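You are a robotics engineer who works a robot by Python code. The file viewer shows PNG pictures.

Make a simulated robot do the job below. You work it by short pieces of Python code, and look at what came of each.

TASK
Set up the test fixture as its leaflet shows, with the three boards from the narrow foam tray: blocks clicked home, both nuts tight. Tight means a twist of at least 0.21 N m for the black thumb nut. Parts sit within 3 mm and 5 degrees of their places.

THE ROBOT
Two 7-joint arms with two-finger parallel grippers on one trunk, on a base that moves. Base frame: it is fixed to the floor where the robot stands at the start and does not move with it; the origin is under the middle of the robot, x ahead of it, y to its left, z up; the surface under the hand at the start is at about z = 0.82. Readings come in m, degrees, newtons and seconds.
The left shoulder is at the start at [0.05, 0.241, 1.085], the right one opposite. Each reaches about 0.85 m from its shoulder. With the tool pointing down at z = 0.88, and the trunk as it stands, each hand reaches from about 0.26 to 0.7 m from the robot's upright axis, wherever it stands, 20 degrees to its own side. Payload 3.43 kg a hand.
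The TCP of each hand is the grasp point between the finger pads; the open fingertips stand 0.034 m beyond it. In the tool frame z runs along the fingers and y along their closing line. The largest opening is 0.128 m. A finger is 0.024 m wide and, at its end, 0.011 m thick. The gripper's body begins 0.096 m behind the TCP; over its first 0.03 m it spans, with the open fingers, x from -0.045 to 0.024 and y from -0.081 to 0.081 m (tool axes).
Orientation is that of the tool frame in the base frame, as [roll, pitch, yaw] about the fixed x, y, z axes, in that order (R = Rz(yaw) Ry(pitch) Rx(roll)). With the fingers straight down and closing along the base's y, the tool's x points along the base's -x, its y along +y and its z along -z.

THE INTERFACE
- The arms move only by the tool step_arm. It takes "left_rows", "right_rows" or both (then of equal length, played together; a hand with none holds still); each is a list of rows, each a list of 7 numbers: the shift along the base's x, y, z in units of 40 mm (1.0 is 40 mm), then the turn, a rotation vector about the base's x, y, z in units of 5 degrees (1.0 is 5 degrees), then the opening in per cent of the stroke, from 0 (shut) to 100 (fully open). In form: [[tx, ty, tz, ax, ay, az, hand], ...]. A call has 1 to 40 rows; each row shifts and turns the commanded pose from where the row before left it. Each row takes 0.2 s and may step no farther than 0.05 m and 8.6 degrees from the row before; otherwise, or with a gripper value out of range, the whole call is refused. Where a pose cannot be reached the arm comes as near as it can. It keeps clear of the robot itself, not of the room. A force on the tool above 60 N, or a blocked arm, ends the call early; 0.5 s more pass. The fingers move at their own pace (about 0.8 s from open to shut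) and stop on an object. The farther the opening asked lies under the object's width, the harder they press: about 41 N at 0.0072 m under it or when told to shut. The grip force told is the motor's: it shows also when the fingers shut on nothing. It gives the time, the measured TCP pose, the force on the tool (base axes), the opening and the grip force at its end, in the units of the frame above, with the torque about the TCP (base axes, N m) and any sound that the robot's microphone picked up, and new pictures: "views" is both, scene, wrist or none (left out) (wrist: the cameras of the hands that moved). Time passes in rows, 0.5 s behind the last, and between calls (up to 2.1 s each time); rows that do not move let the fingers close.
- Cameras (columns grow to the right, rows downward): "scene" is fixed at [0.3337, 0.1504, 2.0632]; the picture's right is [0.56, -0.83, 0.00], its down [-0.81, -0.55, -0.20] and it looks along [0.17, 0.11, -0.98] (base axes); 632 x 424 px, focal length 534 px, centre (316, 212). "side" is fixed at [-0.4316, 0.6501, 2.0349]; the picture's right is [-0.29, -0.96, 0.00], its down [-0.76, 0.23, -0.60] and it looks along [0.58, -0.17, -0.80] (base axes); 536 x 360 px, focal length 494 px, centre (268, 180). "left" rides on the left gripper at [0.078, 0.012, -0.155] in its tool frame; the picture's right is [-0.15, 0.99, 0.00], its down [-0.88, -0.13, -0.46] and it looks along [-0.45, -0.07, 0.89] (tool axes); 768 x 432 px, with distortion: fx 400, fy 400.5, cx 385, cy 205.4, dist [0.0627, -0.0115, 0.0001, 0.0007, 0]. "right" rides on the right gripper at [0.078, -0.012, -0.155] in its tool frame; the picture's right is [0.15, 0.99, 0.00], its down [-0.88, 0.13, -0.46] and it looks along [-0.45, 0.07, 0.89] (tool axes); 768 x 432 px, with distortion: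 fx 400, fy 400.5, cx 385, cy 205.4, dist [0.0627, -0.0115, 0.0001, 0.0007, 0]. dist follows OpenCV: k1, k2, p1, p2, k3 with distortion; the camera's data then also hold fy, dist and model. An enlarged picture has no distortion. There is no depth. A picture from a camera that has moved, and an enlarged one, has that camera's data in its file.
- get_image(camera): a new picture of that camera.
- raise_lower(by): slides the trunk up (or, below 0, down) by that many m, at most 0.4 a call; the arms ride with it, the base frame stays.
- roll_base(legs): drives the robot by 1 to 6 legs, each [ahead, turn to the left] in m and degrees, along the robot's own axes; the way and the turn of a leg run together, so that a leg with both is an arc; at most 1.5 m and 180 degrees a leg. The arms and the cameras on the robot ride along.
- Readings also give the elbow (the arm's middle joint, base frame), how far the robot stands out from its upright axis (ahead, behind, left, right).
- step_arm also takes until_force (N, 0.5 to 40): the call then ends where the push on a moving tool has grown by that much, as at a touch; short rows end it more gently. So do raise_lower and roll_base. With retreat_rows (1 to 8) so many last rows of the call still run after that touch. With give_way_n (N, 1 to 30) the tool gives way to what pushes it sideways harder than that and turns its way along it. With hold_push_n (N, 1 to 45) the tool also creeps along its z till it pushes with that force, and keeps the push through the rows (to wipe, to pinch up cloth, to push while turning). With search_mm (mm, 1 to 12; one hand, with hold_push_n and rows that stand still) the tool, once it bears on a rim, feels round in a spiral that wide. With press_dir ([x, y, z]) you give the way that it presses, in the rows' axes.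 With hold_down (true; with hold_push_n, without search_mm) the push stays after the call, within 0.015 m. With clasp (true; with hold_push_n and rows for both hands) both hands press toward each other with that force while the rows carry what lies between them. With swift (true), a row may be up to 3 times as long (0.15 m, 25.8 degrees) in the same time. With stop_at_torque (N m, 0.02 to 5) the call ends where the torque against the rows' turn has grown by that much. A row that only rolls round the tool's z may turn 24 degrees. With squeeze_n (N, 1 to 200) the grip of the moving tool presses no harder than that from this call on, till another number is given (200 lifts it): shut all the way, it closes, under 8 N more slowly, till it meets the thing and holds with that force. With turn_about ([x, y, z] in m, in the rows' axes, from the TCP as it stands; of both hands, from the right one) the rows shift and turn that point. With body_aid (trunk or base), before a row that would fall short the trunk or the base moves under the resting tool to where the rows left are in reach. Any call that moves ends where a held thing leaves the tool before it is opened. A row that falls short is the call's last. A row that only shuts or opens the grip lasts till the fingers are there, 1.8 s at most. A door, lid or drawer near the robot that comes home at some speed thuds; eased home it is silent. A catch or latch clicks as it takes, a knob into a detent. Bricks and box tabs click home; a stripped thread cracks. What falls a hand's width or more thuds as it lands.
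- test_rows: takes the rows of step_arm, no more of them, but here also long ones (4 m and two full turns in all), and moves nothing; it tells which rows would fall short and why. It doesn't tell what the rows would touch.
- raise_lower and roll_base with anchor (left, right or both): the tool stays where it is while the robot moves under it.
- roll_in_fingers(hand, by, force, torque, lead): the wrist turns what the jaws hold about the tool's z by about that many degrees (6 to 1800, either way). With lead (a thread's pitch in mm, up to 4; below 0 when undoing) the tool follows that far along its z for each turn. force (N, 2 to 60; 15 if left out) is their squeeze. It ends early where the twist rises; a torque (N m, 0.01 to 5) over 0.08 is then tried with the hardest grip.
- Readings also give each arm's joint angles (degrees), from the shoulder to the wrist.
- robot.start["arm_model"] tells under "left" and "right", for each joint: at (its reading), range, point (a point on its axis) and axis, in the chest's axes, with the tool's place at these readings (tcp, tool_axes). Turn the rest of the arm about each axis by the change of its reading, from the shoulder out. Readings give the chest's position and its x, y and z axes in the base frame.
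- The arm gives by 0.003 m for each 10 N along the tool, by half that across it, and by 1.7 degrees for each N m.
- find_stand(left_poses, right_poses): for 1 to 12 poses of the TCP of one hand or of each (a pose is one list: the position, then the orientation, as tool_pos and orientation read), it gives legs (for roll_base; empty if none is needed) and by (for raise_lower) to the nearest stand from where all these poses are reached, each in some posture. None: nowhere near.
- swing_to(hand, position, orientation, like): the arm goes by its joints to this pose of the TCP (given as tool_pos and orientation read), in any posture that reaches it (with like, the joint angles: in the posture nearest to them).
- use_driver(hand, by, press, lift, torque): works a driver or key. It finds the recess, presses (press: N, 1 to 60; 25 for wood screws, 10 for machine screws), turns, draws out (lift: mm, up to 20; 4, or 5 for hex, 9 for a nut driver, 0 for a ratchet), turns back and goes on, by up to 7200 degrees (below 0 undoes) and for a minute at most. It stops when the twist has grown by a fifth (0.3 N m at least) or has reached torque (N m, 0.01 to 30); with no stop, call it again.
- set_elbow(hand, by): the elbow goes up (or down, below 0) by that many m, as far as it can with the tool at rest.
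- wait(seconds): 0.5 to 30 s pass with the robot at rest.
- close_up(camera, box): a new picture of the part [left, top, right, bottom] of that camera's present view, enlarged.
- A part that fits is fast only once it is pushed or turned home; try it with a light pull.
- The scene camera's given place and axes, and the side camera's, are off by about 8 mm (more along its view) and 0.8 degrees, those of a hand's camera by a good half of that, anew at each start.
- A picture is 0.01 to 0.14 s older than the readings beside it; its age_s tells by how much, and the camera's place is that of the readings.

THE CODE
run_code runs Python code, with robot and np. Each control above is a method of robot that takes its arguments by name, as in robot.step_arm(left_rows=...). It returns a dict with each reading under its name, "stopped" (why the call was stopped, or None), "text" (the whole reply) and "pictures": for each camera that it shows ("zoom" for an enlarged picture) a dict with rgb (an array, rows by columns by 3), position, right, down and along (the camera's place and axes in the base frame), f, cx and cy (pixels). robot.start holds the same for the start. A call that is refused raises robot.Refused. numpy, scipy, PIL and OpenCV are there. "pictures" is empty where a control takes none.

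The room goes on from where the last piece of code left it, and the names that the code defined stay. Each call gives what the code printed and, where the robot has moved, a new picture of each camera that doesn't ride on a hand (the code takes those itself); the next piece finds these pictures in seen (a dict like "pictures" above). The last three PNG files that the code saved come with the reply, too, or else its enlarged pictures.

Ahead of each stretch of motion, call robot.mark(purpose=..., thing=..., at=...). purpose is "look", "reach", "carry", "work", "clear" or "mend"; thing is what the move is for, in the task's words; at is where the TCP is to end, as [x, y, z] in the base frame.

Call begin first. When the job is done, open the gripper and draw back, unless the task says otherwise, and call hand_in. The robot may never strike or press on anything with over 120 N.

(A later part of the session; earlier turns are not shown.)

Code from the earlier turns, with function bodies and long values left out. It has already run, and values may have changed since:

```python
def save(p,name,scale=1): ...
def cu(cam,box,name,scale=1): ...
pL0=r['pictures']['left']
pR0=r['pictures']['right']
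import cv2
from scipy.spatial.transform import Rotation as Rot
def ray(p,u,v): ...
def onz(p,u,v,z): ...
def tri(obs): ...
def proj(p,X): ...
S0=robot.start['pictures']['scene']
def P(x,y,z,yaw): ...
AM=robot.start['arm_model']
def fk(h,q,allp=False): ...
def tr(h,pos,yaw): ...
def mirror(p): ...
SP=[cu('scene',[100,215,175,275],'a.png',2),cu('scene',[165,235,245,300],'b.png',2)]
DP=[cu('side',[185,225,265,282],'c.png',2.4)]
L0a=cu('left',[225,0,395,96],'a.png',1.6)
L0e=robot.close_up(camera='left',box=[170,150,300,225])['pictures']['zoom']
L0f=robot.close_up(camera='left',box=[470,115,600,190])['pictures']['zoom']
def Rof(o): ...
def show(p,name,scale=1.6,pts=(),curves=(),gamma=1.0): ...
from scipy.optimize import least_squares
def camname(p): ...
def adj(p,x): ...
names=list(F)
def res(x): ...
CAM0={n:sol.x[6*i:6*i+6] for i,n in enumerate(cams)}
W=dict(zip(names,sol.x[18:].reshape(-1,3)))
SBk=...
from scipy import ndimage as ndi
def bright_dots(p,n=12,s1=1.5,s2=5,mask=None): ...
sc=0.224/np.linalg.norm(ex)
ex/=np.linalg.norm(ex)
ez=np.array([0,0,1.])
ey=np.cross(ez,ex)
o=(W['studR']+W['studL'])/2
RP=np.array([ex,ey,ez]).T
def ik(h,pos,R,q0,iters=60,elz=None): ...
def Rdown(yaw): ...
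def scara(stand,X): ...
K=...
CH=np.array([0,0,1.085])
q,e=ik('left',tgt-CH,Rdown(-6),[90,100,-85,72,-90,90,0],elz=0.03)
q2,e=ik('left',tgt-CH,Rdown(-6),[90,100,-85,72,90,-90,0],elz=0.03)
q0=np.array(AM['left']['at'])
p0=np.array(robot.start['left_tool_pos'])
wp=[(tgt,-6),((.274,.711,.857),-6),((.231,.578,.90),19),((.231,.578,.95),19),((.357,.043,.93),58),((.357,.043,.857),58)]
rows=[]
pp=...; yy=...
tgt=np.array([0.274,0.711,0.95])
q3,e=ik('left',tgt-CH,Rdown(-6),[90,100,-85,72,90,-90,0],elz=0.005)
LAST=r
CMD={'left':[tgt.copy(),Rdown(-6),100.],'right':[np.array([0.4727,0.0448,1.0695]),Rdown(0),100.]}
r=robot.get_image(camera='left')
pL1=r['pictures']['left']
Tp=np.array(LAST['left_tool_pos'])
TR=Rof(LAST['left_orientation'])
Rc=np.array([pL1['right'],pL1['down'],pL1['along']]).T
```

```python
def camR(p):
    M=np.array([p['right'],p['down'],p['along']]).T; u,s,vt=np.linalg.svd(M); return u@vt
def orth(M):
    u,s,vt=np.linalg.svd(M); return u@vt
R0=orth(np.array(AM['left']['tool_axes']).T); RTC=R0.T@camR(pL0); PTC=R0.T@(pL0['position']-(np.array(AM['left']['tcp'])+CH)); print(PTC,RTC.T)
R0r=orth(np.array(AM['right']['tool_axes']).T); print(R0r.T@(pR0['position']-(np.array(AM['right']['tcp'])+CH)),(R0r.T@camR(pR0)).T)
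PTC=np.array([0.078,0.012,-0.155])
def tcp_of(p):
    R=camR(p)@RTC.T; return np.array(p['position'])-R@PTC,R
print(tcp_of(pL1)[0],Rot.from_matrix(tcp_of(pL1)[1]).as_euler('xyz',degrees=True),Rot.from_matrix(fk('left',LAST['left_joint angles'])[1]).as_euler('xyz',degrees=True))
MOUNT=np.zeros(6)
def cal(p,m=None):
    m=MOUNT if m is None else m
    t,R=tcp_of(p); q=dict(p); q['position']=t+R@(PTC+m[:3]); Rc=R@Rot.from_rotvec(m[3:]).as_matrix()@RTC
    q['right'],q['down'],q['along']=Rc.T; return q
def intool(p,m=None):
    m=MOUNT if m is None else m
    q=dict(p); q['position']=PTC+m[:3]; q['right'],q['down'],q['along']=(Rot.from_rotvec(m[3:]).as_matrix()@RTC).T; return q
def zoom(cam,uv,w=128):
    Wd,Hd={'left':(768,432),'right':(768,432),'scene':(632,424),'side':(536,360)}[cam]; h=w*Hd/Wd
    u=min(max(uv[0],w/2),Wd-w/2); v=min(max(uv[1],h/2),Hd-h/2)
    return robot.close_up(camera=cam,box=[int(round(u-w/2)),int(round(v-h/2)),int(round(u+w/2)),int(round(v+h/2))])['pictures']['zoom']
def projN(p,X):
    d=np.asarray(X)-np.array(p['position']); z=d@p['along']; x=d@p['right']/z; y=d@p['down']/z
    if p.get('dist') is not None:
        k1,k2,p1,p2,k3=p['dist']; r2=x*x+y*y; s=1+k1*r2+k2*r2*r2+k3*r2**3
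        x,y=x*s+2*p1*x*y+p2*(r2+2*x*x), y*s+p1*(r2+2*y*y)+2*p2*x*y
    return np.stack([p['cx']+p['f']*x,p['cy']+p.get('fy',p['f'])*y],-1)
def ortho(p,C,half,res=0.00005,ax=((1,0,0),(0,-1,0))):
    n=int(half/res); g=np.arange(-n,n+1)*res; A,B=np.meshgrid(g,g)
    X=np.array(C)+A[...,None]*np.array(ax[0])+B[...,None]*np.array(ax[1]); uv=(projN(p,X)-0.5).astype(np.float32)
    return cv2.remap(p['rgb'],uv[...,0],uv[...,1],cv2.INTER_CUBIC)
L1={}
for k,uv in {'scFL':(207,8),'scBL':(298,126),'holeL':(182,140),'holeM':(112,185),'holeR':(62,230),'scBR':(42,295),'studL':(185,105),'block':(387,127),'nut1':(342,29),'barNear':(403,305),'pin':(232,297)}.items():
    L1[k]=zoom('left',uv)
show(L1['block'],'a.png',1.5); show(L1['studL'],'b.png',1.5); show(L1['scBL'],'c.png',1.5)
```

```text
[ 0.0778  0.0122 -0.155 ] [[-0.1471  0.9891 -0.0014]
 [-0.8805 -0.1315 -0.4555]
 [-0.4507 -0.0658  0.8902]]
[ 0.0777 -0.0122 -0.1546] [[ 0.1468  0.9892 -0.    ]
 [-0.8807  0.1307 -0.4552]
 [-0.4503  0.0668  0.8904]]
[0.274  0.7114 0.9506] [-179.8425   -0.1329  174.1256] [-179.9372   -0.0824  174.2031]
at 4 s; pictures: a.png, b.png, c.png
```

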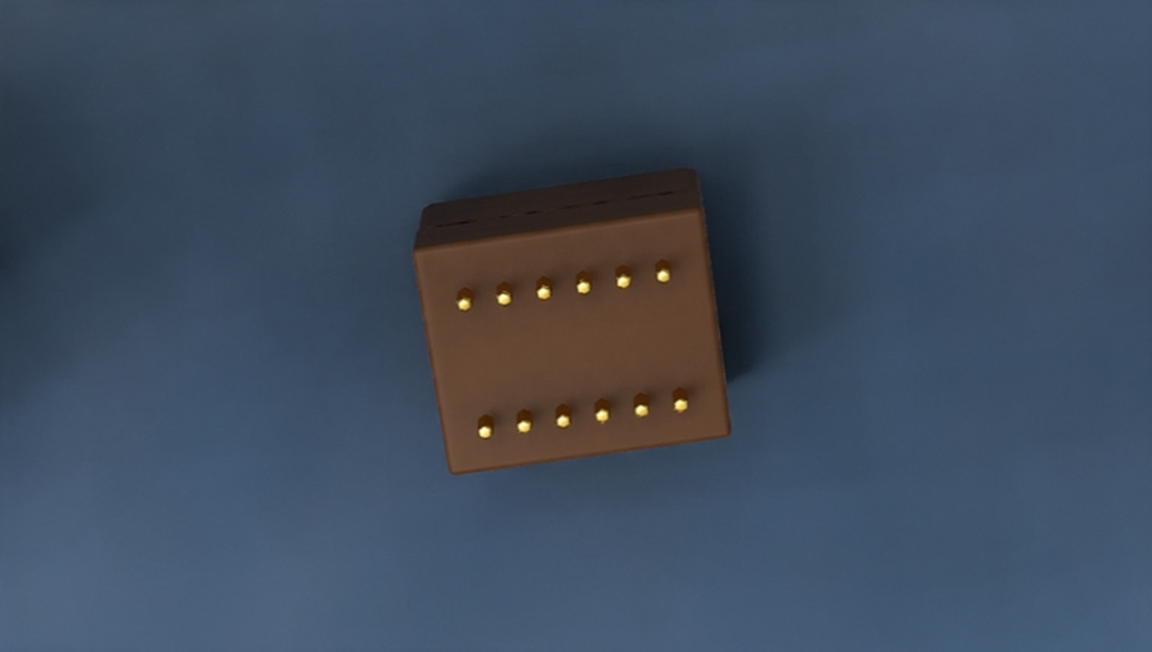

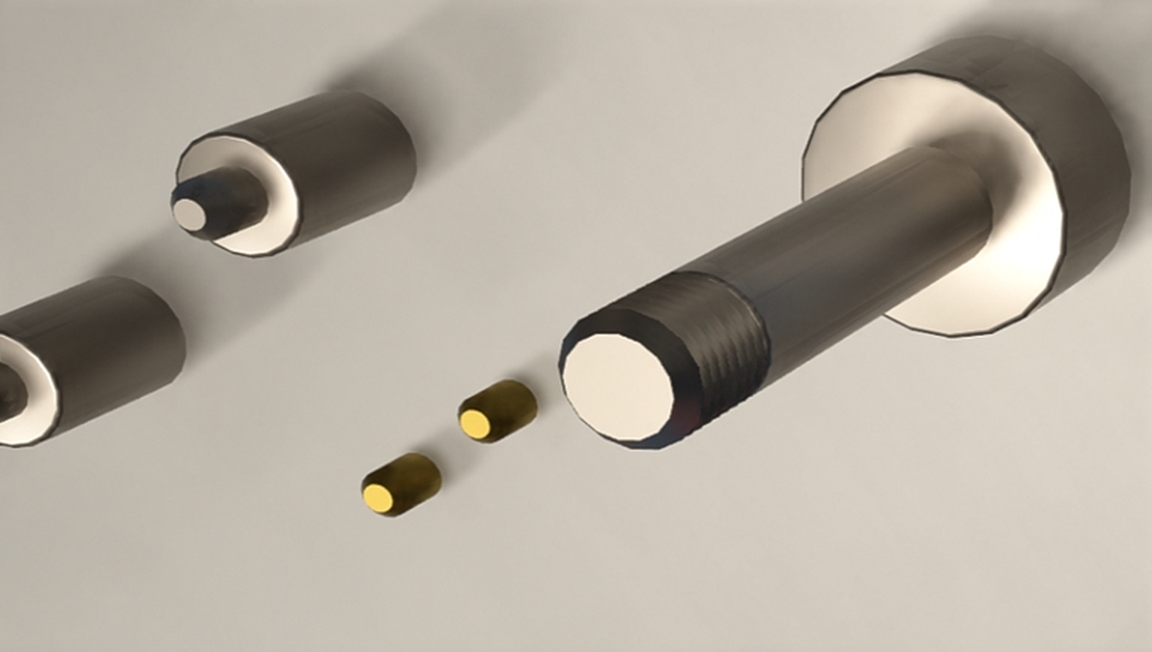

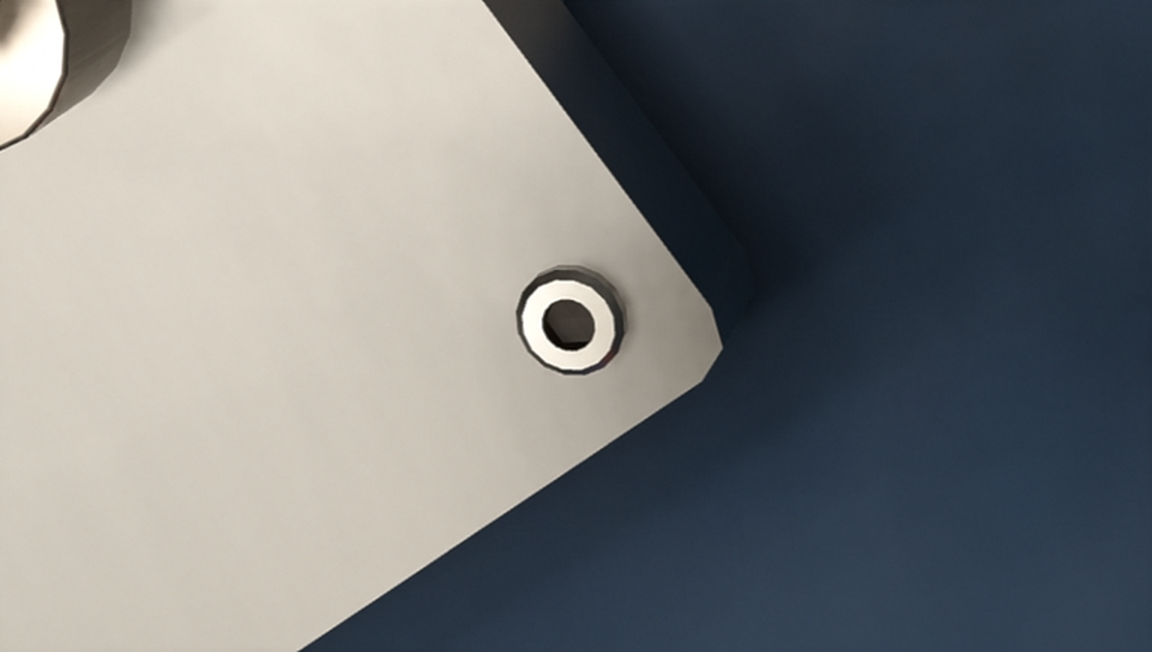

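```python
RTC=orth(np.array([[-0.147,0.9891,0],[-0.8806,-0.1309,-0.4553],[-0.4504,-0.0669,0.8903]]).T); PTC=np.array([0.0778,0.0122,-0.1548])
PM={'scBL':(-131,41,1.7),'scFL':(-131,-41,1.7),'scBR':(131,41,1.7),'scFR':(131,-41,1.7),'studL':(-112,0,62.6),'studR':(112,0,62.6)}
for i,s in enumerate('LMR'):
    x=62*(i-1); PM['hole'+s]=(x+10.47,13.67,0); PM['g%s1'%s]=(x-8.04,-6.9,5.5); PM['g%s2'%s]=(x+1.96,-6.9,5.5); PM['t%s1'%s]=(x-12.05,-26,21.8); PM['t%s2'%s]=(x+11.95,-26,21.8)
PM={k:np.array(v)/1000 for k,v in PM.items()}
def spec(k):  # radius, polarity (+1: brighter outside)
    return (0.0019,1) if k.startswith('sc') else (0.0032,-1) if k.startswith('stud') else (0.004,1) if k.startswith('hole') else (0.0012,-1)
def fitcirc(p,C,r,pol,search=0.002,band=0.25,chan=None,ax=None,dbg=False):
    ax=np.array(((1,0,0),(0,-1,0)) if ax is None else ax,float)
    res=max(0.00004,r/60); half=r*1.6+search
    uv=projN(p,np.array(C)+np.array([[a,b] for a in(-1,1) for b in(-1,1)])@ax*r*1.05); H,Wd=p['rgb'].shape[:2]
    if uv.min()<0 or uv[:,0].max()>Wd or uv[:,1].max()>H: return None
    im=ortho(p,C,half,res,ax).astype(float); g=im[...,:2].mean(2) if chan is None else chan(im); n=g.shape[0]//2
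    g=ndi.gaussian_filter(g,1.0); rp=r/res
    m=int(rp*1.35)+1; yy,xx=np.mgrid[-m:m+1,-m:m+1]; rr=np.hypot(xx,yy)
    a=((rr>rp)&(rr<rp*1.3)).astype(np.float32); b=((rr<rp)&(rr>rp*0.6)).astype(np.float32)
    sc_=cv2.filter2D(g.astype(np.float32),-1,pol*(a/a.sum()-b/b.sum())); Y,X=np.mgrid[-n:n+1,-n:n+1]; sc_[np.hypot(X,Y)>search/res]=-1e9
    cy,cx=np.unravel_index(np.argmax(sc_),sc_.shape); score=sc_[cy,cx]; cx=float(cx); cy=float(cy)
    th=np.linspace(0,2*np.pi,72,endpoint=False)
    for it in range(2):
        rs=np.linspace(rp*(1-band),rp*(1+band),61); S=ndi.map_coordinates(g,[cy+np.outer(np.sin(th),rs),cx+np.outer(np.cos(th),rs)],order=3,mode='nearest')
        G=pol*np.gradient(S,axis=1); j=G.argmax(1); st=G.max(1); Wt=np.clip(G-0.6*st[:,None],0,None)*(np.abs(np.arange(61)[None]-j[:,None])<12); re=(Wt*rs).sum(1)/np.maximum(Wt.sum(1),1e-9)
        ok=(st>0.25*np.percentile(st,80))&(j>0)&(j<60)
        if ok.sum()<15: return None
        px,py=cx+re*np.cos(th),cy+re*np.sin(th)
        s=least_squares(lambda x:np.hypot(px[ok]-x[0],py[ok]-x[1])-x[2],[cx,cy,rp],loss='cauchy',f_scale=0.7); cx,cy,rp=s.x
    inl=(np.abs(s.fun)*res<0.00012).sum()/72
    X=np.array(C)+(cx-n)*res*ax[0]+(cy-n)*res*ax[1]
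    return dict(X=X,uv=projN(p,X),r=rp*res,inl=inl,score=score)
def posed(p,Rc,pc):
    q=dict(p); q['position']=pc; q['right'],q['down'],q['along']=Rc.T; return q
def pnp(obs,Rc,pc):
    def f(x):
        R=Rot.from_rotvec(x[3:]).as_matrix()@Rc
        return np.concatenate([(projN(posed(p,R,pc+x[:3]),X)-uv)*2400/p['f'] for p,uv,X in obs])
    s=least_squares(f,np.zeros(6),x_scale=0.001,loss='soft_l1'); return Rot.from_rotvec(s.x[3:]).as_matrix()@Rc,pc+s.x[:3],s.fun.reshape(-1,2)
PL=[RP.copy(),np.array([0.2587,0.5195,0.836])]   # plate frame in base
def plate_obs(pics,Rc,pc,search,skip=()):
    obs=[]
    for k,X in PM.items():
        if k in skip: continue
        best=None
        for p in pics:
            q=posed(p,Rc,pc); uv=projN(q,X); H,Wd=p['rgb'].shape[:2]; mg=min(uv[0],uv[1],Wd-uv[0],H-uv[1])
            if best is None or mg>best[0]: best=(mg,q)
        if best[0]<10: continue
        f=fitcirc(best[1],X,*spec(k),search=search)
        if f and f['inl']>0.75 and f['score']>25 and abs(f['r']/spec(k)[0]-1)<0.15: obs.append((k,best[1],f['uv'],f))
    return obs
def plate_pose(pics,search=0.004,verbose=True,skip=()):
    c=cal(pics[0]); Rc=PL[0].T@camR(c); pc=PL[0].T@(c['position']-PL[1])
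    for s in (search,0.0006):
        obs=plate_obs(pics,Rc,pc,s,skip); Rc,pc,e=pnp([(p,uv,PM[k]) for k,p,uv,f in obs],Rc,pc)
    if verbose: print(len(obs),'feat rms px %.2f'%np.sqrt((e**2).mean()),' '.join('%s(%.1f,%.1f|%.2f)'%(o[0],*x,o[3]['r']*1000) for o,x in zip(obs,e)))
    return Rc,pc,obs
VIEWS=[]
for pics in ([L0a],list(L1.values())):
    Rc,pc,obs=plate_pose(pics,0.007); c=cal(pics[0]); R=camR(c)@Rc.T; print(c['position']-R@pc,Rot.from_matrix(R).as_euler('xyz',degrees=True)); VIEWS.append((pics[0],Rc,pc,obs))
```

```text
6 feat rms px 0.19 scBR(0.1,-0.3|1.89) scFR(-0.2,0.1|1.91) studR(-0.0,-0.0|3.05) holeR(-0.0,0.4|3.90) gR1(-0.0,-0.1|1.09) gR2(0.2,-0.1|1.09)
[0.2593 0.52   0.8404] [  0.2318   0.3443 -71.1362]
11 feat rms px 0.93 scBL(-0.3,-0.5|1.94) scFL(-0.8,-0.6|1.95) scBR(-0.3,-0.8|1.94) studL(0.0,0.3|3.00) holeL(-0.5,1.8|3.93) gL1(0.9,-0.1|1.02) gL2(1.0,-0.1|1.03) holeM(-0.9,1.7|3.92) gM1(1.2,-0.5|1.06) holeR(-1.0,1.7|3.93) gR1(1.3,-0.7|1.03)
[0.2589 0.519  0.8401] [  0.1124   0.4084 -71.2271]
at 4 s; pictures: none, as the robot has not moved
```

```python
def spec(k):
    return (0.00193,1) if k.startswith('sc') else (0.003,-1) if k.startswith('stud') else (0.00392,1) if k.startswith('hole') else (0.00103,-1)
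BLK=np.array([[sx*0.005,y*0.001,0] for sx in(-1,1) for y in (-7.5,-4.5,-1.5,1.5,4.5,7.5)])
def block_dots(q,C,yaw=None,rad=0.016):
    # q: posed picture, C: guess of the centre of the pin tops (plane z=C[2])
    res=0.00006; im=ortho(q,C,rad,res); n=im.shape[0]//2; Y,X=np.mgrid[-n:n+1,-n:n+1]
    f=im.astype(float); g=np.clip(f[...,1]-0.55*f[...,2],0,255)
    d=bright_dots({'rgb':np.dstack([g,g,g])},12,4.5,12,mask=np.hypot(X,Y)<n-4)
    P_=np.array(C)+np.c_[(d[:,0]-.5-n)*res,-(d[:,1]-.5-n)*res,np.zeros(12)]
    c=P_.mean(0); D=P_[:,None,:2]-P_[None,:,:2]; nn=np.linalg.norm(D,axis=2); v=D[(nn>0.001)&(nn<0.0095)]; a=0.5*np.angle(np.sum((v[:,1]-1j*v[:,0])**2))
    loc=(P_-c)[:,:2]@np.array([[np.cos(a),-np.sin(a)],[np.sin(a),np.cos(a)]])
    idx=[np.argmin(np.linalg.norm(loc-b[:2],axis=1)) for b in BLK]; loc=loc[idx]; s=(loc*BLK[:,:2]).sum()/(BLK**2).sum()
    return c,np.degrees(a),s,np.abs(loc-s*BLK[:,:2]).max()
print(block_dots(cal(L1['block']),[0.274,0.711,0.843]))
Rc,pc,obs=plate_pose(list(L1.values()),0.006)
for z in (0.0,0.002,0.004): print(block_dots(posed(L1['block'],Rc,pc),[-0.1765,0.076,z]))
# pad corners (x=+a / -a) of both fingers at full opening
FO=[(L0e,683/1.5,164/1.5,1,-1),(L0e,800/1.5,527/1.5,-1,-1),(L0f,410/1.5,136/1.5,1,1),(L0f,413/1.5,536/1.5,-1,1)]
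for p,u,v,sx,sy in FO: print(onz(intool(p),u,v,0.034))
for h in (0.064,0.0645,0.065):
    f=lambda x:np.r_[np.concatenate([projN(intool(p,x[:6]),[sx*x[6],sy*h,0.034])-[u,v] for p,u,v,sx,sy in FO])/1.5,x[:3]/0.004,np.degrees(x[3:6])/0.4]
    s=least_squares(f,np.r_[np.zeros(6),0.012],x_scale=0.001); print(h,s.x[:3],np.degrees(s.x[3:6]),s.x[6],s.cost)
```

```text
(array([0.2731, 0.7132, 0.843 ]), np.float64(-6.088533649071182), np.float64(0.9920137336985032), np.float64(2.302463696102295e-05))
12 feat rms px 0.93 scBL(-0.3,-0.4|1.94) scFL(-0.6,-0.3|1.95) scBR(-0.3,-0.9|1.94) studL(0.2,0.2|3.00) holeL(-0.4,1.8|3.93) gL1(1.1,-0.0|1.02) gL2(1.2,-0.1|1.03) tL1(-0.9,-0.2|1.02) holeM(-0.8,1.7|3.92) gM1(1.4,-0.5|1.07) holeR(-0.9,1.7|3.93) gR1(1.5,-0.8|1.03)
(array([-0.1791,  0.0763,  0.    ]), np.float64(65.2603870107636), np.float64(0.9981985942369216), np.float64(1.3842336413958344e-05))
(array([-0.1795,  0.0758,  0.002 ]), np.float64(65.2604512221394), np.float64(0.9906520069686754), np.float64(1.3565736478639463e-05))
(array([-0.1798,  0.0753,  0.004 ]), np.float64(65.26357685991415), np.float64(0.9831095471592727), np.float64(1.4451435090052055e-05))
[ 0.0129 -0.0671  0.034 ]
[-0.0112 -0.0671  0.034 ]
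[0.013  0.0657 0.034 ]
[-0.0113  0.0658  0.034 ]
0.064 [-0.0039  0.0005  0.0068] [0.0652 0.0823 0.0401] 0.011629818822159082 2.496082373026137
0.0645 [-0.0034  0.0006  0.0054] [0.0668 0.0823 0.0408] 0.011720427215634243 1.8282461123256328
0.065 [-0.0028  0.0007  0.0039] [0.0685 0.0823 0.0414] 0.011811027403670803 1.3078532182462799
at 4 s; pictures: none, as the robot has not moved
```

```python
from scipy.spatial.transform import Slerp
def plan(h,wps,R=None,op=None,v=0.04,blend=0.04,rot_span=(0,1),op_span=(0,1),nmin=2,amax=0.012,wmax=7.0):
    p0,R0_,o0=CMD[h]; R=R0_ if R is None else R; op=o0 if op is None else op
    P_=[np.array(p0,float)]+[np.array(w,float) for w in wps]; pts=[P_[0]]
    for i in range(1,len(P_)-1):
        a,b,c=P_[i-1],P_[i],P_[i+1]; la,lc=np.linalg.norm(a-b),np.linalg.norm(c-b)
        bl=blend[i-1] if hasattr(blend,'__len__') else blend
        da=min(bl,la*(0.7 if i==1 else 0.5)); dc=min(bl,lc*(0.7 if i==len(P_)-2 else 0.5))
        A=b+(a-b)/la*da; C=b+(c-b)/lc*dc
        for t in np.linspace(0,1,15): pts.append((1-t)**2*A+2*t*(1-t)*b+t*t*C)
    pts.append(P_[-1]); pts=np.array(pts); s=np.r_[0,np.cumsum(np.linalg.norm(np.diff(pts,axis=0),axis=1))]; L=max(s[-1],1e-9)
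    rv=Rot.from_matrix(R@R0_.T).as_rotvec()
    sm=lambda x,sp:np.clip((x-sp[0])/(sp[1]-sp[0]),0,1)
    for n in range(nmin,200):
        k=max(1,min(n/2,v/amax)); t=np.arange(n)+0.5; w=np.minimum(1,np.minimum(t,n-t)/k); f=np.r_[0,np.cumsum(w)]/w.sum()
        fr=sm(f,rot_span)
        if np.diff(f).max()*L<=v and np.abs(np.diff(np.r_[0,np.diff(f),0])).max()*L<=amax*1.05 and np.diff(fr).max()*np.degrees(np.linalg.norm(rv))<=wmax: break
    Q=np.array([np.interp(f*L,s,pts[:,j]) for j in range(3)]).T; Q[-1]=P_[-1]
    rows=[[*map(float,(Q[i+1]-Q[i])/0.04),*map(float,np.degrees(rv)*(fr[i+1]-fr[i])/5),float(o0+(op-o0)*sm((i+1)/n,op_span))] for i in range(n)]
    return rows,[P_[-1],R,op]
def brief(r,h='left'):
    print('t',r['t'],'stopped',r['stopped'],'pos',r[h+'_tool_pos'],r[h+'_orientation'],'F',r[h+'_force'],'T',r[h+'_ft_torque'],'w',r[h+'_width'],'gf',r[h+'_grasp_force'],'q',r[h+'_joint angles'],'chest',r['chest position'])
    ex={k:v for k,v in r.items() if k not in robot.start}
    if ex: print(ex)
def go(wps,R=None,op=None,h='left',test=False,kw={},**k):
    global LAST
    rows,end=plan(h,wps,R,op,**k)
    t=robot.test_rows(**{h+'_rows':rows})['text']
    if test or 'fall short: row' in t: print(len(rows),t); return None
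    r=robot.step_arm(**{h+'_rows':rows},**kw); CMD[h]=end; LAST=r; brief(r,h); return r
def look(h='left'):
    p=robot.get_image(camera=h)['pictures'][h]; t,R=tcp_of(p)
    print('tcp',t,Rot.from_matrix(R).as_euler('xyz',degrees=True),'err mm',np.round((t-CMD[h][0])*1000,2),np.round(Rot.from_matrix(R@CMD[h][1].T).as_rotvec(degrees=True),2)); return p
r=go([[0.2735,0.7128,0.885]],op=31,op_span=(0,0.6),v=0.02)
pL2=look(); save(pL2,'a.png',1.5)
```

```text
t 5.1 stopped None pos [0.2737, 0.7136, 0.8846] [-179.9, -0.1, 174.2] F [-0.4, -0.1, -0.5] T [-0.02, -0.04, -0.01] w 0.0396 gf 0.0 q [82.0, 98.6, -76.8, 69.2, 89.3, -95.5, -35.2] chest [0.0002, -0.0002, 1.0843]
{"left joints allow a turn about the tool's z of": [130.0, -200.0]}
tcp [0.2749 0.7124 0.8841] [-179.8766    0.0077  174.1232] err mm [ 1.43 -0.44 -0.86] [-0.12  0.01  0.12]
at 5 s; pictures: scene, side, a.png
```

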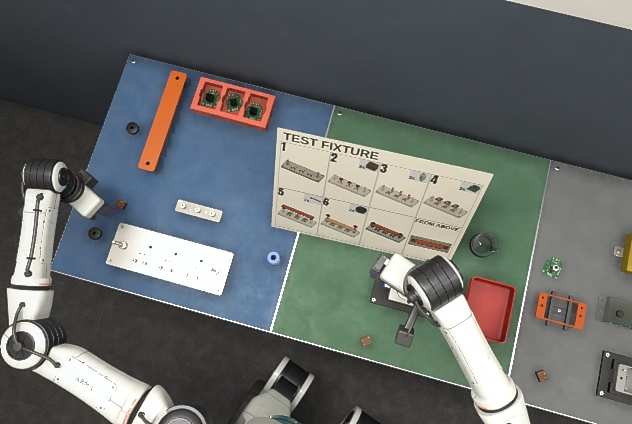

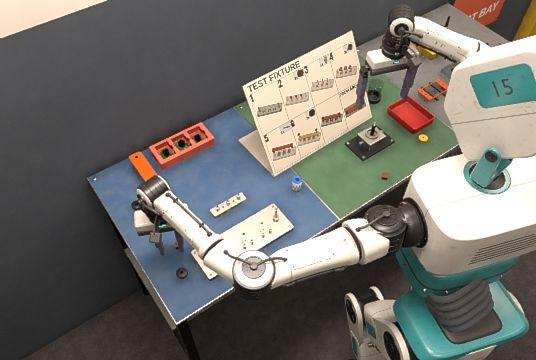

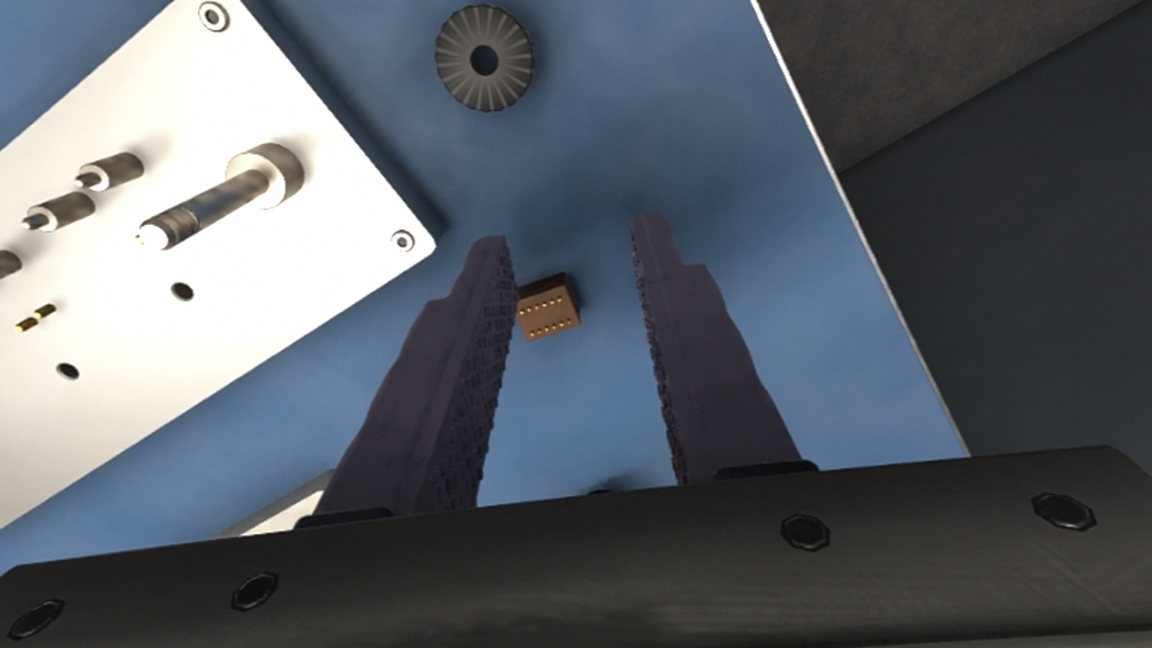

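```python
print(LAST['text'])
a=cu('scene',[70,170,160,230],'a.png',1.8)
b=cu('side',[130,205,220,280],'b.png',2.2)
L2={k:zoom('left',uv) for k,uv in {'scFL':(142,10),'scBL':(268,160),'holeL':(100,180),'holeM':(45,230),'t':(60,125),'block':(365,205),'fing':(380,165),'nut1':(323,38)}.items()}
c=cu('left',[280,125,480,238],'c.png',1.5)
Rc,pc,obs=plate_pose(list(L2.values()),0.006); cc=cal(L2['block']); R=camR(cc)@Rc.T; print(cc['position']-R@pc,Rot.from_matrix(R).as_euler('xyz',degrees=True)); VIEWS.append((L2['block'],Rc,pc,obs))
g=onz(cal(pL2),365,211,0.84); print(g, block_dots(cc,g))
```

```text
t: 5.1
left_tool_pos: [0.2737, 0.7136, 0.8846]
left_orientation: [-179.9, -0.1, 174.2]
left_force: [-0.4, -0.1, -0.5]
left_ft_torque: [-0.02, -0.04, -0.01]
left_width: 0.0396
left_grasp_force: 0.0
left_joint angles: [82.0, 98.6, -76.8, 69.2, 89.3, -95.5, -35.2]
left_elbow: [0.0239, 0.5495, 1.0929]
right_tool_pos: [0.4722, 0.0449, 1.0692]
right_orientation: [-180.0, 0.0, 180.0]
right_force: [0.5, 0.1, 0.3]
right_ft_torque: [-0.01, -0.01, 0.0]
right_width: 0.1277
right_grasp_force: 0.0
right_joint angles: [109.8, -4.1, -75.6, 56.6, -79.7, 111.2, -114.8]
right_elbow: [0.3354, -0.2004, 1.1921]
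left joints allow a turn about the tool's z of: [130.0, -200.0]
trunk travel left (down, up): [-0.256, 0.145]
robot x, y, heading: [-0.0008, -0.0008, 0.1]
stands out: [0.518, 0.28, 0.781, 0.295]
chest position: [0.0002, -0.0002, 1.0843]
chest axes: [[1.0, 0.0, 0.0], [0.0, 1.0, 0.0], [0.0, 0.0, 1.0]]
6 feat rms px 1.28 scBL(-0.3,-0.2|1.95) scFL(0.0,-0.5|1.95) studL(0.2,0.2|3.00) holeL(-0.6,1.5|3.94) holeM(-0.5,0.7|3.94) gM1(3.1,-2.5|1.05)
[0.2599 0.5173 0.8391] [  0.2559   0.2724 -71.2595]
[0.298  0.6954 0.84  ] (array([0.2949, 0.6849, 0.84  ]), np.float64(77.20249485688865), np.float64(0.6261566026124711), np.float64(0.006932988164760847))
at 5 s; pictures: a.png, b.png, c.png
```

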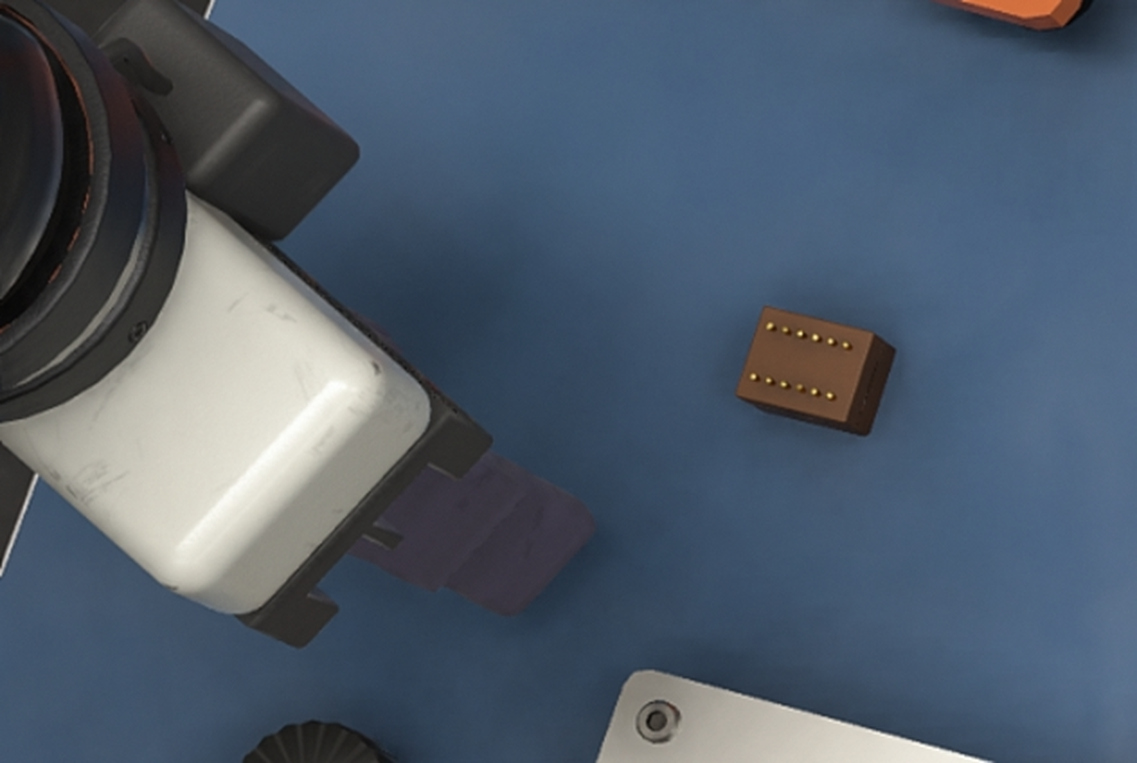

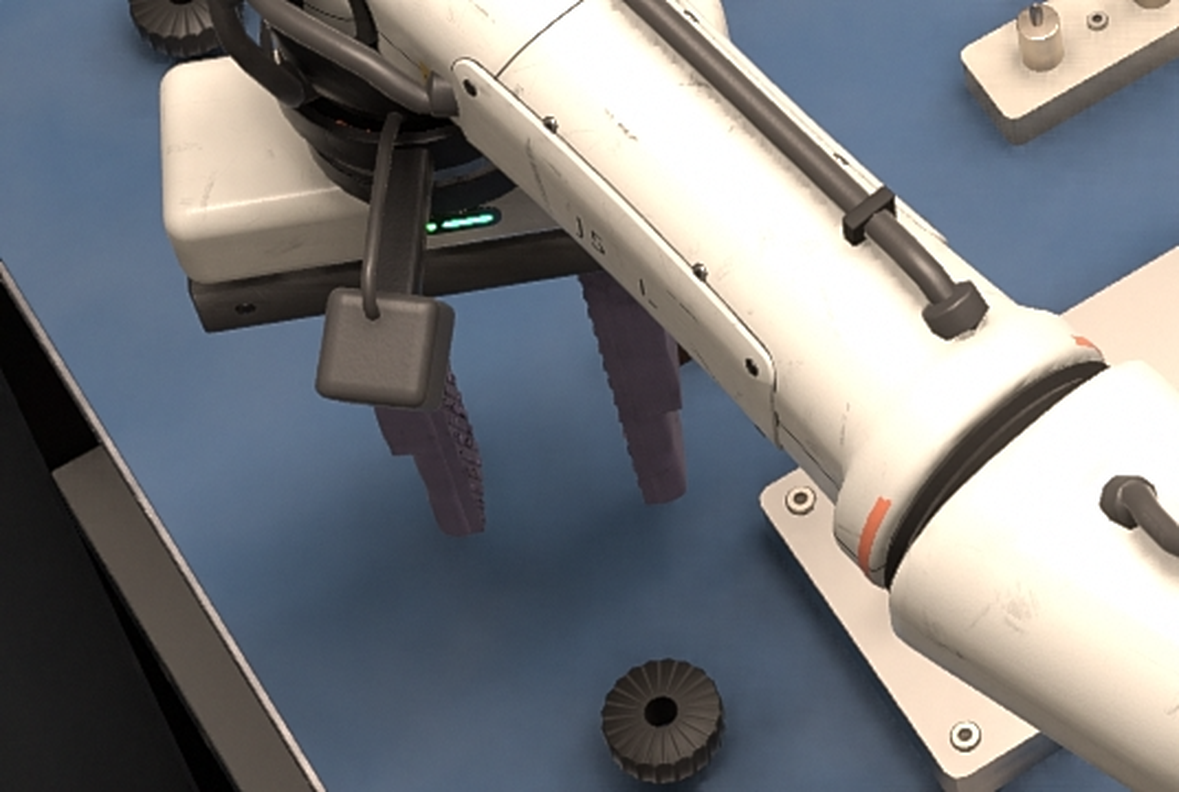

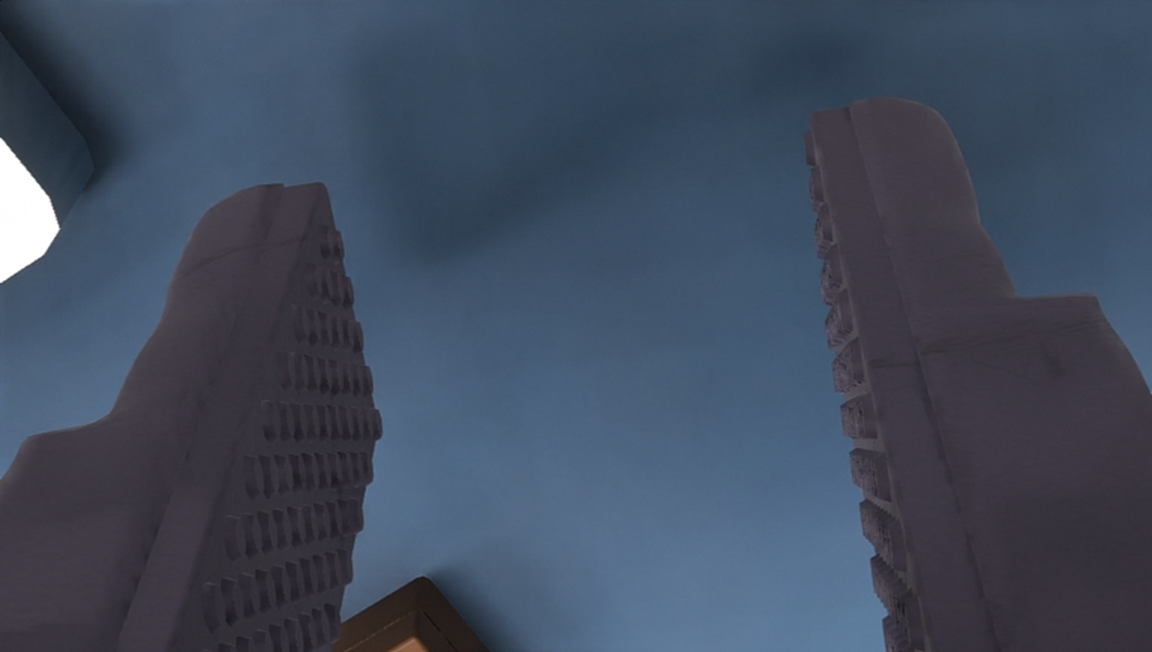

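```python
def scene_block(guess):
    uv=proj(adj(S0,CAM0['scene']),guess); p=zoom('scene',uv,42); q=adj(p,CAM0['scene']); return block_dots(q,[guess[0],guess[1],W['holeM'][2]-0.0005],rad=0.02)
print('before',block_dots(adj(SBk[0],CAM0['scene']),[0.274,0.709,W['holeM'][2]-0.0005]))
g=onz(adj(a,CAM0['scene']),800/1.8,362/1.8,0.843)
print(scene_block(g)); print(scene_block(g))
pL2=look(); save(pL2,'a.png',1.5)
show(L2['fing'],'b.png',1.5,gamma=0.6)
```

```text
before (array([0.2737, 0.7102, 0.8428]), np.float64(-5.966604777535222), np.float64(0.9947094502235764), np.float64(4.063806851611028e-05))
(array([0.3242, 0.6748, 0.8428]), np.float64(19.890632123794028), np.float64(0.9963292375487671), np.float64(4.6201983717815594e-05))
(array([0.3242, 0.6748, 0.8428]), np.float64(19.89651168002796), np.float64(0.9961906974889998), np.float64(4.002512568196284e-05))
tcp [0.2748 0.7123 0.8841] [-179.9193    0.0643  174.1014] err mm [ 1.28 -0.47 -0.9 ] [-0.09 -0.06  0.1 ]
at 5 s; pictures: a.png, b.png
```

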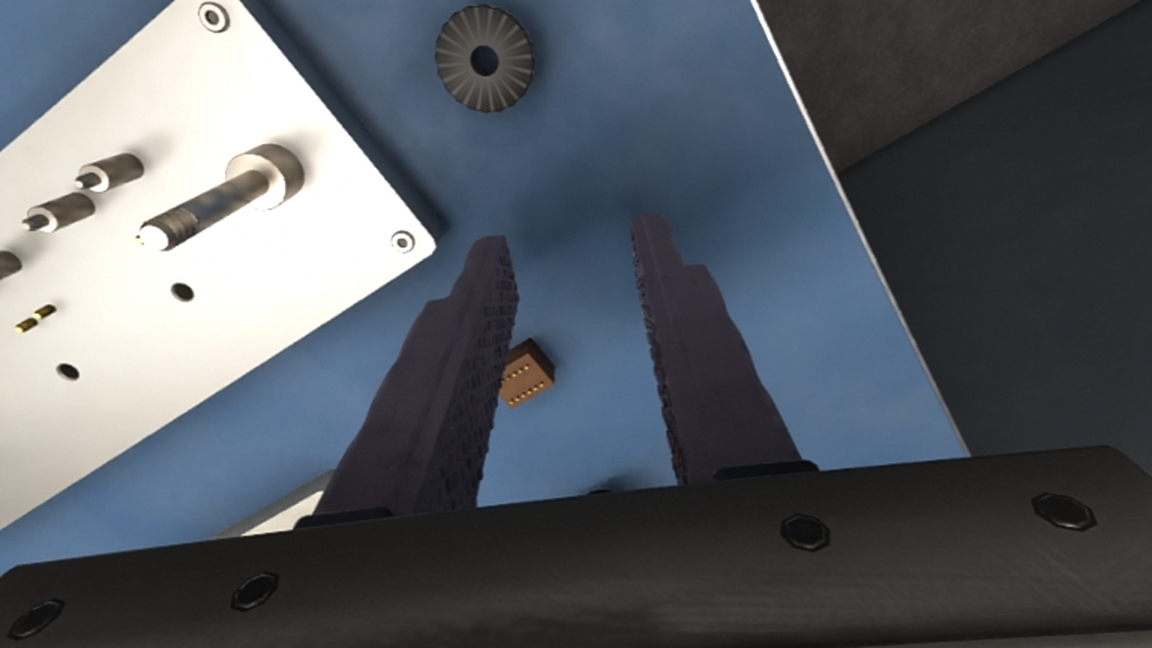

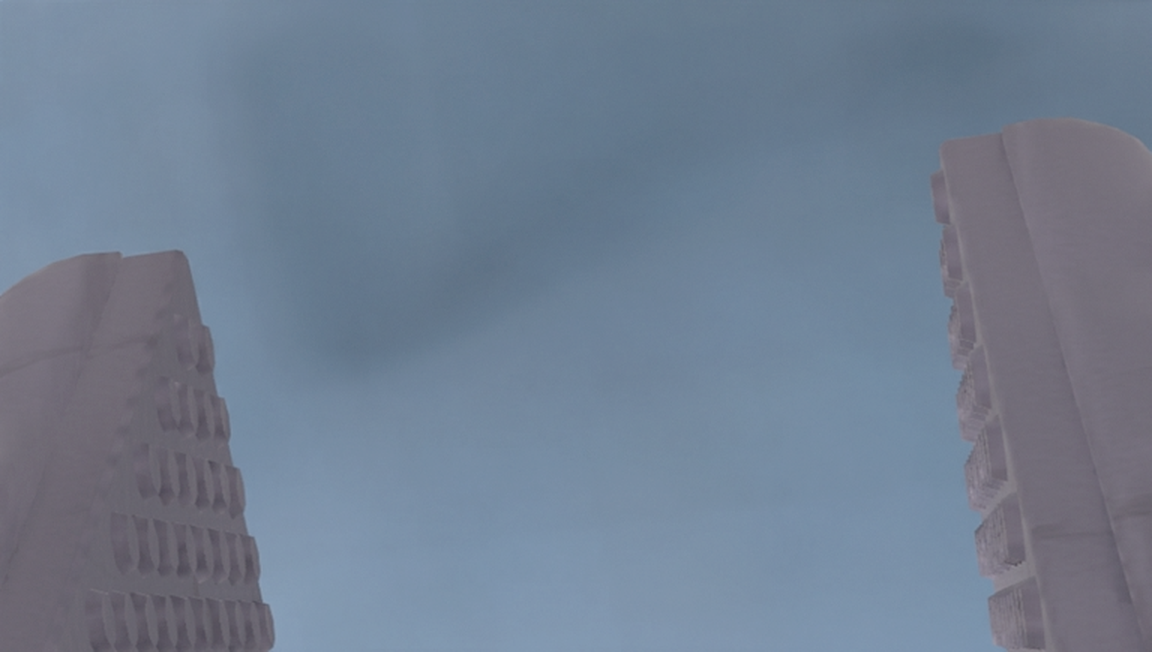

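```python
FO=[(L0e,683/1.5,164/1.5,1,-1,.1279,0),(L0e,800/1.5,527/1.5,-1,-1,.1279,0),(L0f,410/1.5,136/1.5,1,1,.1279,0),(L0f,413/1.5,536/1.5,-1,1,.1279,0),
    (L2['fing'],184/1.5,249/1.5,1,-1,.0396,0),(L2['fing'],938/1.5,141/1.5,1,1,.0396,0),
    (L0e,620/1.5,168/1.5,1,-1,.1279,1),(L0f,475/1.5,123/1.5,1,1,.1279,1),(L2['fing'],120/1.5,252/1.5,1,-1,.0396,1),(L2['fing'],1002/1.5,127/1.5,1,1,.0396,1)]
for p,u,v,sx,sy,w,k in FO: X=onz(intool(p),u,v,0.034); print(k,X,abs(X[1])-w/2)
def fres(m,g):
    return np.concatenate([projN(intool(p,m),[sx*g[2*k],sy*(w/2+g[2*k+1]),0.034])-[u,v] for p,u,v,sx,sy,w,k in FO])/1.2
s=least_squares(lambda x:np.r_[fres(x[:6],x[6:]),x[:3]/0.004,np.degrees(x[3:6])/0.4],np.r_[np.zeros(6),0.012,.001,.012,.005],x_scale=0.001); print(s.x[:3],np.degrees(s.x[3:6]),s.x[6:],s.cost)
robot.mark(purpose='reach',thing='first block',at=[0.324,0.677,0.858])
r=go([[0.324,0.677,0.885]],R=Rdown(19.8),v=0.025)
pL3=look(); save(pL3,'a.png',1.5)
```

```text
0 [ 0.0129 -0.0671  0.034 ] 0.0031223880354896705
0 [-0.0112 -0.0671  0.034 ] 0.003194869513268278
0 [0.013  0.0657 0.034 ] 0.0017195773133653058
0 [-0.0113  0.0658  0.034 ] 0.0018477410804964844
0 [ 0.0129 -0.0219  0.034 ] 0.0021012432514643554
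0 [0.013  0.0201 0.034 ] 0.0002760627528746208
1 [ 0.0132 -0.0708  0.034 ] 0.006811823438717515
1 [0.0132 0.0692 0.034 ] 0.005273718847432399
1 [ 0.0133 -0.0254  0.034 ] 0.005644303972034168
1 [0.0133 0.0236 0.034 ] 0.0038114800874965056
[-0.0034  0.002   0.0054] [0.3877 0.0979 0.1657] [0.0117 0.0006 0.012  0.004 ] 3.1930660877568378
t 7.0 stopped None pos [0.3234, 0.6767, 0.8848] [179.8, -0.1, -160.1] F [0.5, -0.8, 0.0] T [0.03, 0.0, 0.02] w 0.0396 gf 0.1 q [81.1, 93.1, -74.8, 72.3, 88.3, -96.2, -1.1] chest [0.0002, -0.0002, 1.0843]
{"left joints allow a turn about the tool's z of": [170.0, -170.0]}
tcp [0.3254 0.6781 0.8856] [ 179.7445    0.0219 -160.1517] err mm [1.44 1.11 0.58] [0.25 0.07 0.05]
at 7 s; pictures: scene, side, a.png
```

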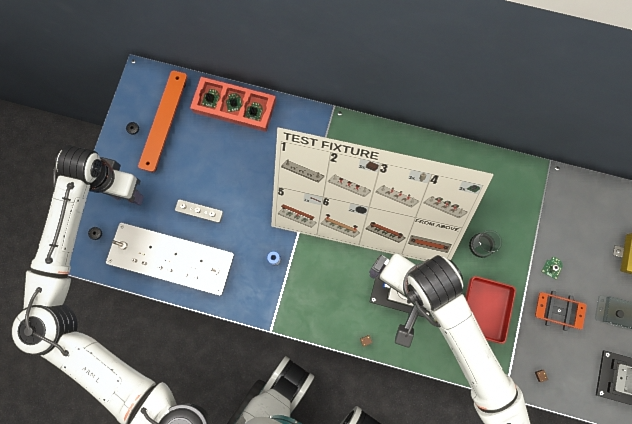

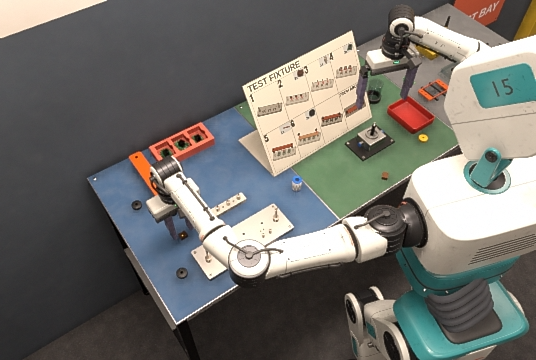

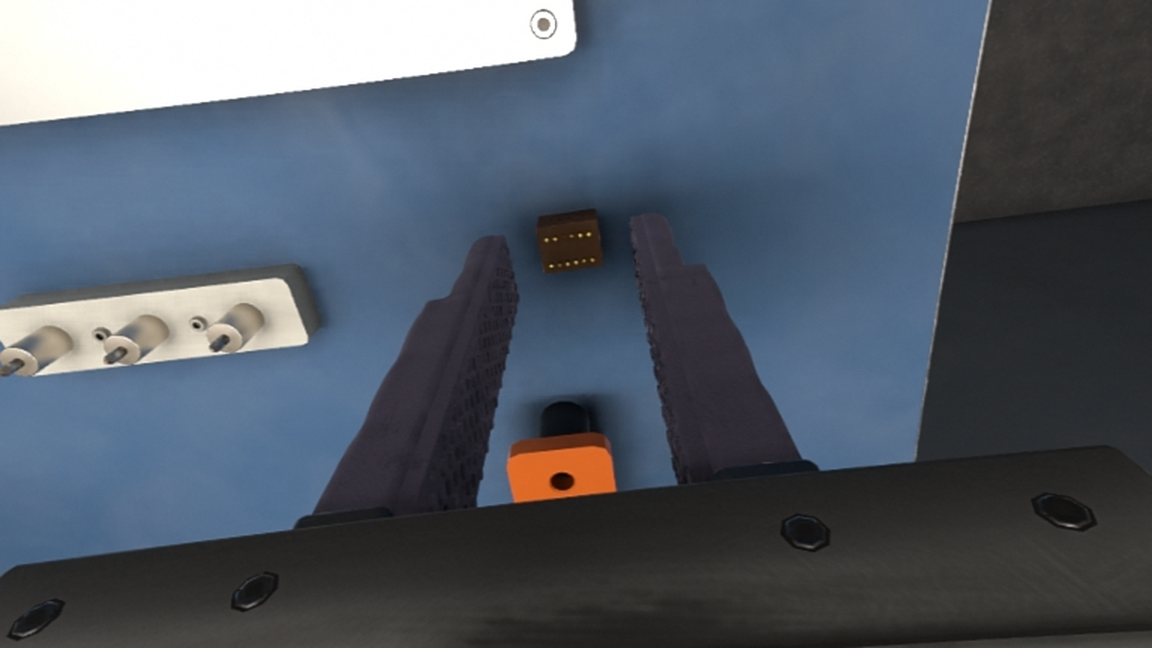

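```python
def mkPM(g):
    d={'scBL':(-131,41,g[0]),'scFL':(-131,-41,g[0]),'scBR':(131,41,g[0]),'scFR':(131,-41,g[0]),'studL':(-112,g[10],g[1]),'studR':(112,g[10],g[1])}
    for i,s in enumerate('LMR'):
        x=62*(i-1); d['hole'+s]=(x+g[2],g[3],0); d['g%s1'%s]=(x+g[4]-5,g[5],g[6]); d['g%s2'%s]=(x+g[4]+5,g[5],g[6]); d['t%s1'%s]=(x+g[7]-12,g[8],g[9]); d['t%s2'%s]=(x+g[7]+12,g[8],g[9])
    return {k:np.array(v)/1000 for k,v in d.items()}
G=np.array([1.7,62.6,10.47,13.67,-3.04,-6.9,5.5,-0.05,-26,21.8,0]); FG=np.array([0.012,.001,.012,.005])
FIX=[]
for pics,n in ((SP,'scene'),(DP,'side')):
    c=adj(pics[0],CAM0[n]); Rc=RP.T@camR(c); pc=RP.T@(c['position']-o)*sc
    for s_ in (0.002,0.0006):
        obs=plate_obs(pics,Rc,pc,s_); Rc,pc,e=pnp([(p,uv,PM[k]) for k,p,uv,f in obs],Rc,pc)
    print(n,len(obs),np.abs(e).max()); FIX.append((pics[0],Rc,pc,obs))
def bundle():
    global G,PM,MOUNT,FG,PL
    V=VIEWS+FIX; nv=len(V)
    def unpack(x): return x[:11]*1000,x[11:17],x[17:21],x[21:25],x[25:].reshape(-1,6)
    def f(x,rep=False):
        g,m,fg,pl,vs=unpack(x); pm=mkPM(g); Rp=Rot.from_euler('z',pl[3]).as_matrix(); r=[fres(m,fg)/1.5,m[:3]/0.004,np.degrees(m[3:])/0.4]
        for i,((p0,Rc,pc,obs),d) in enumerate(zip(V,vs)):
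            R=Rot.from_rotvec(d[3:]).as_matrix()@Rc; t=pc+d[:3]
            e=np.concatenate([(projN(posed(p,R,t),pm[k])-uv)/0.2 for k,p,uv,_ in obs]); r.append(e)
            if i<len(VIEWS):
                c=cal(p0,m); dp=Rp@t+pl[:3]-c['position']; dr=Rot.from_matrix(Rp@R@camR(c).T).as_rotvec(degrees=True); r+=[dp/0.0007,dr/0.08]
                if rep: print(i,'rms %.2f'%(e.std()*.2),np.round(dp*1000,2),np.round(dr,2))
            elif rep: print(i,'rms %.2f'%(e.std()*.2))
        return np.concatenate(r)
    x0=np.r_[G/1000,MOUNT,FG,PL[1],np.arctan2(PL[0][1,0],PL[0][0,0]),np.zeros(6*nv)]
    s=least_squares(f,x0,x_scale=0.001,loss='soft_l1',f_scale=2); f(s.x,True)
    G,MOUNT,FG,pl,vs=unpack(s.x); PM=mkPM(G); PL=[Rot.from_euler('z',pl[3]).as_matrix(),pl[:3]]
    print('G',np.round(G,2)); print('mount',MOUNT[:3],np.degrees(MOUNT[3:]),FG); print('plate',pl[:3],np.degrees(pl[3])+90)
bundle()
FL=np.diag([-1.,1,-1])   # hand frame: tool frame turned z up, x away from the camera
def inhand(p):
    q=intool(p)
    for k in ('position','right','down','along'): q[k]=FL@q[k]
    return q
def block_in_hand(guess):
    q0=inhand(pL0); p=zoom('left',projN(q0,guess)); q=inhand(p); c=np.array(guess,float)
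    for i in range(3):
        c,a,s,e=block_dots(q,c); c=q['position']+(c-q['position'])/s
    print('block in hand',np.round(c*1000,2),'yaw %.2f err %.3f'%(a,e*1000)); return c,a,p
c,a_,p=block_in_hand([0,0,-0.05]); show(p,'a.png',1.5,gamma=0.7)
```

```text
scene 21 0.24073804322952935
side 7 0.1264122944275258
0 rms 0.06 [ 0.17 -0.45  0.12] [-0.02  0.02  0.01]
1 rms 0.06 [ 0.11 -0.07 -0.79] [-0.07 -0.1   0.  ]
2 rms 0.07 [-0.29  0.53  0.63] [ 0.08  0.07 -0.01]
3 rms 0.08
4 rms 0.14
G [  2.    62.95  10.45  13.48  -3.01  -7.01   5.98  -0.03 -26.02  21.97
  -0.01]
mount [-0.0035  0.0019  0.0054] [0.3714 0.1088 0.1586] [0.0117 0.0006 0.012  0.0041]
plate [0.262  0.5183 0.8351] 18.627882045101188
block in hand [  2.77  -1.7  -49.81] yaw 0.19 err 0.027
at 7 s; pictures: a.png
```

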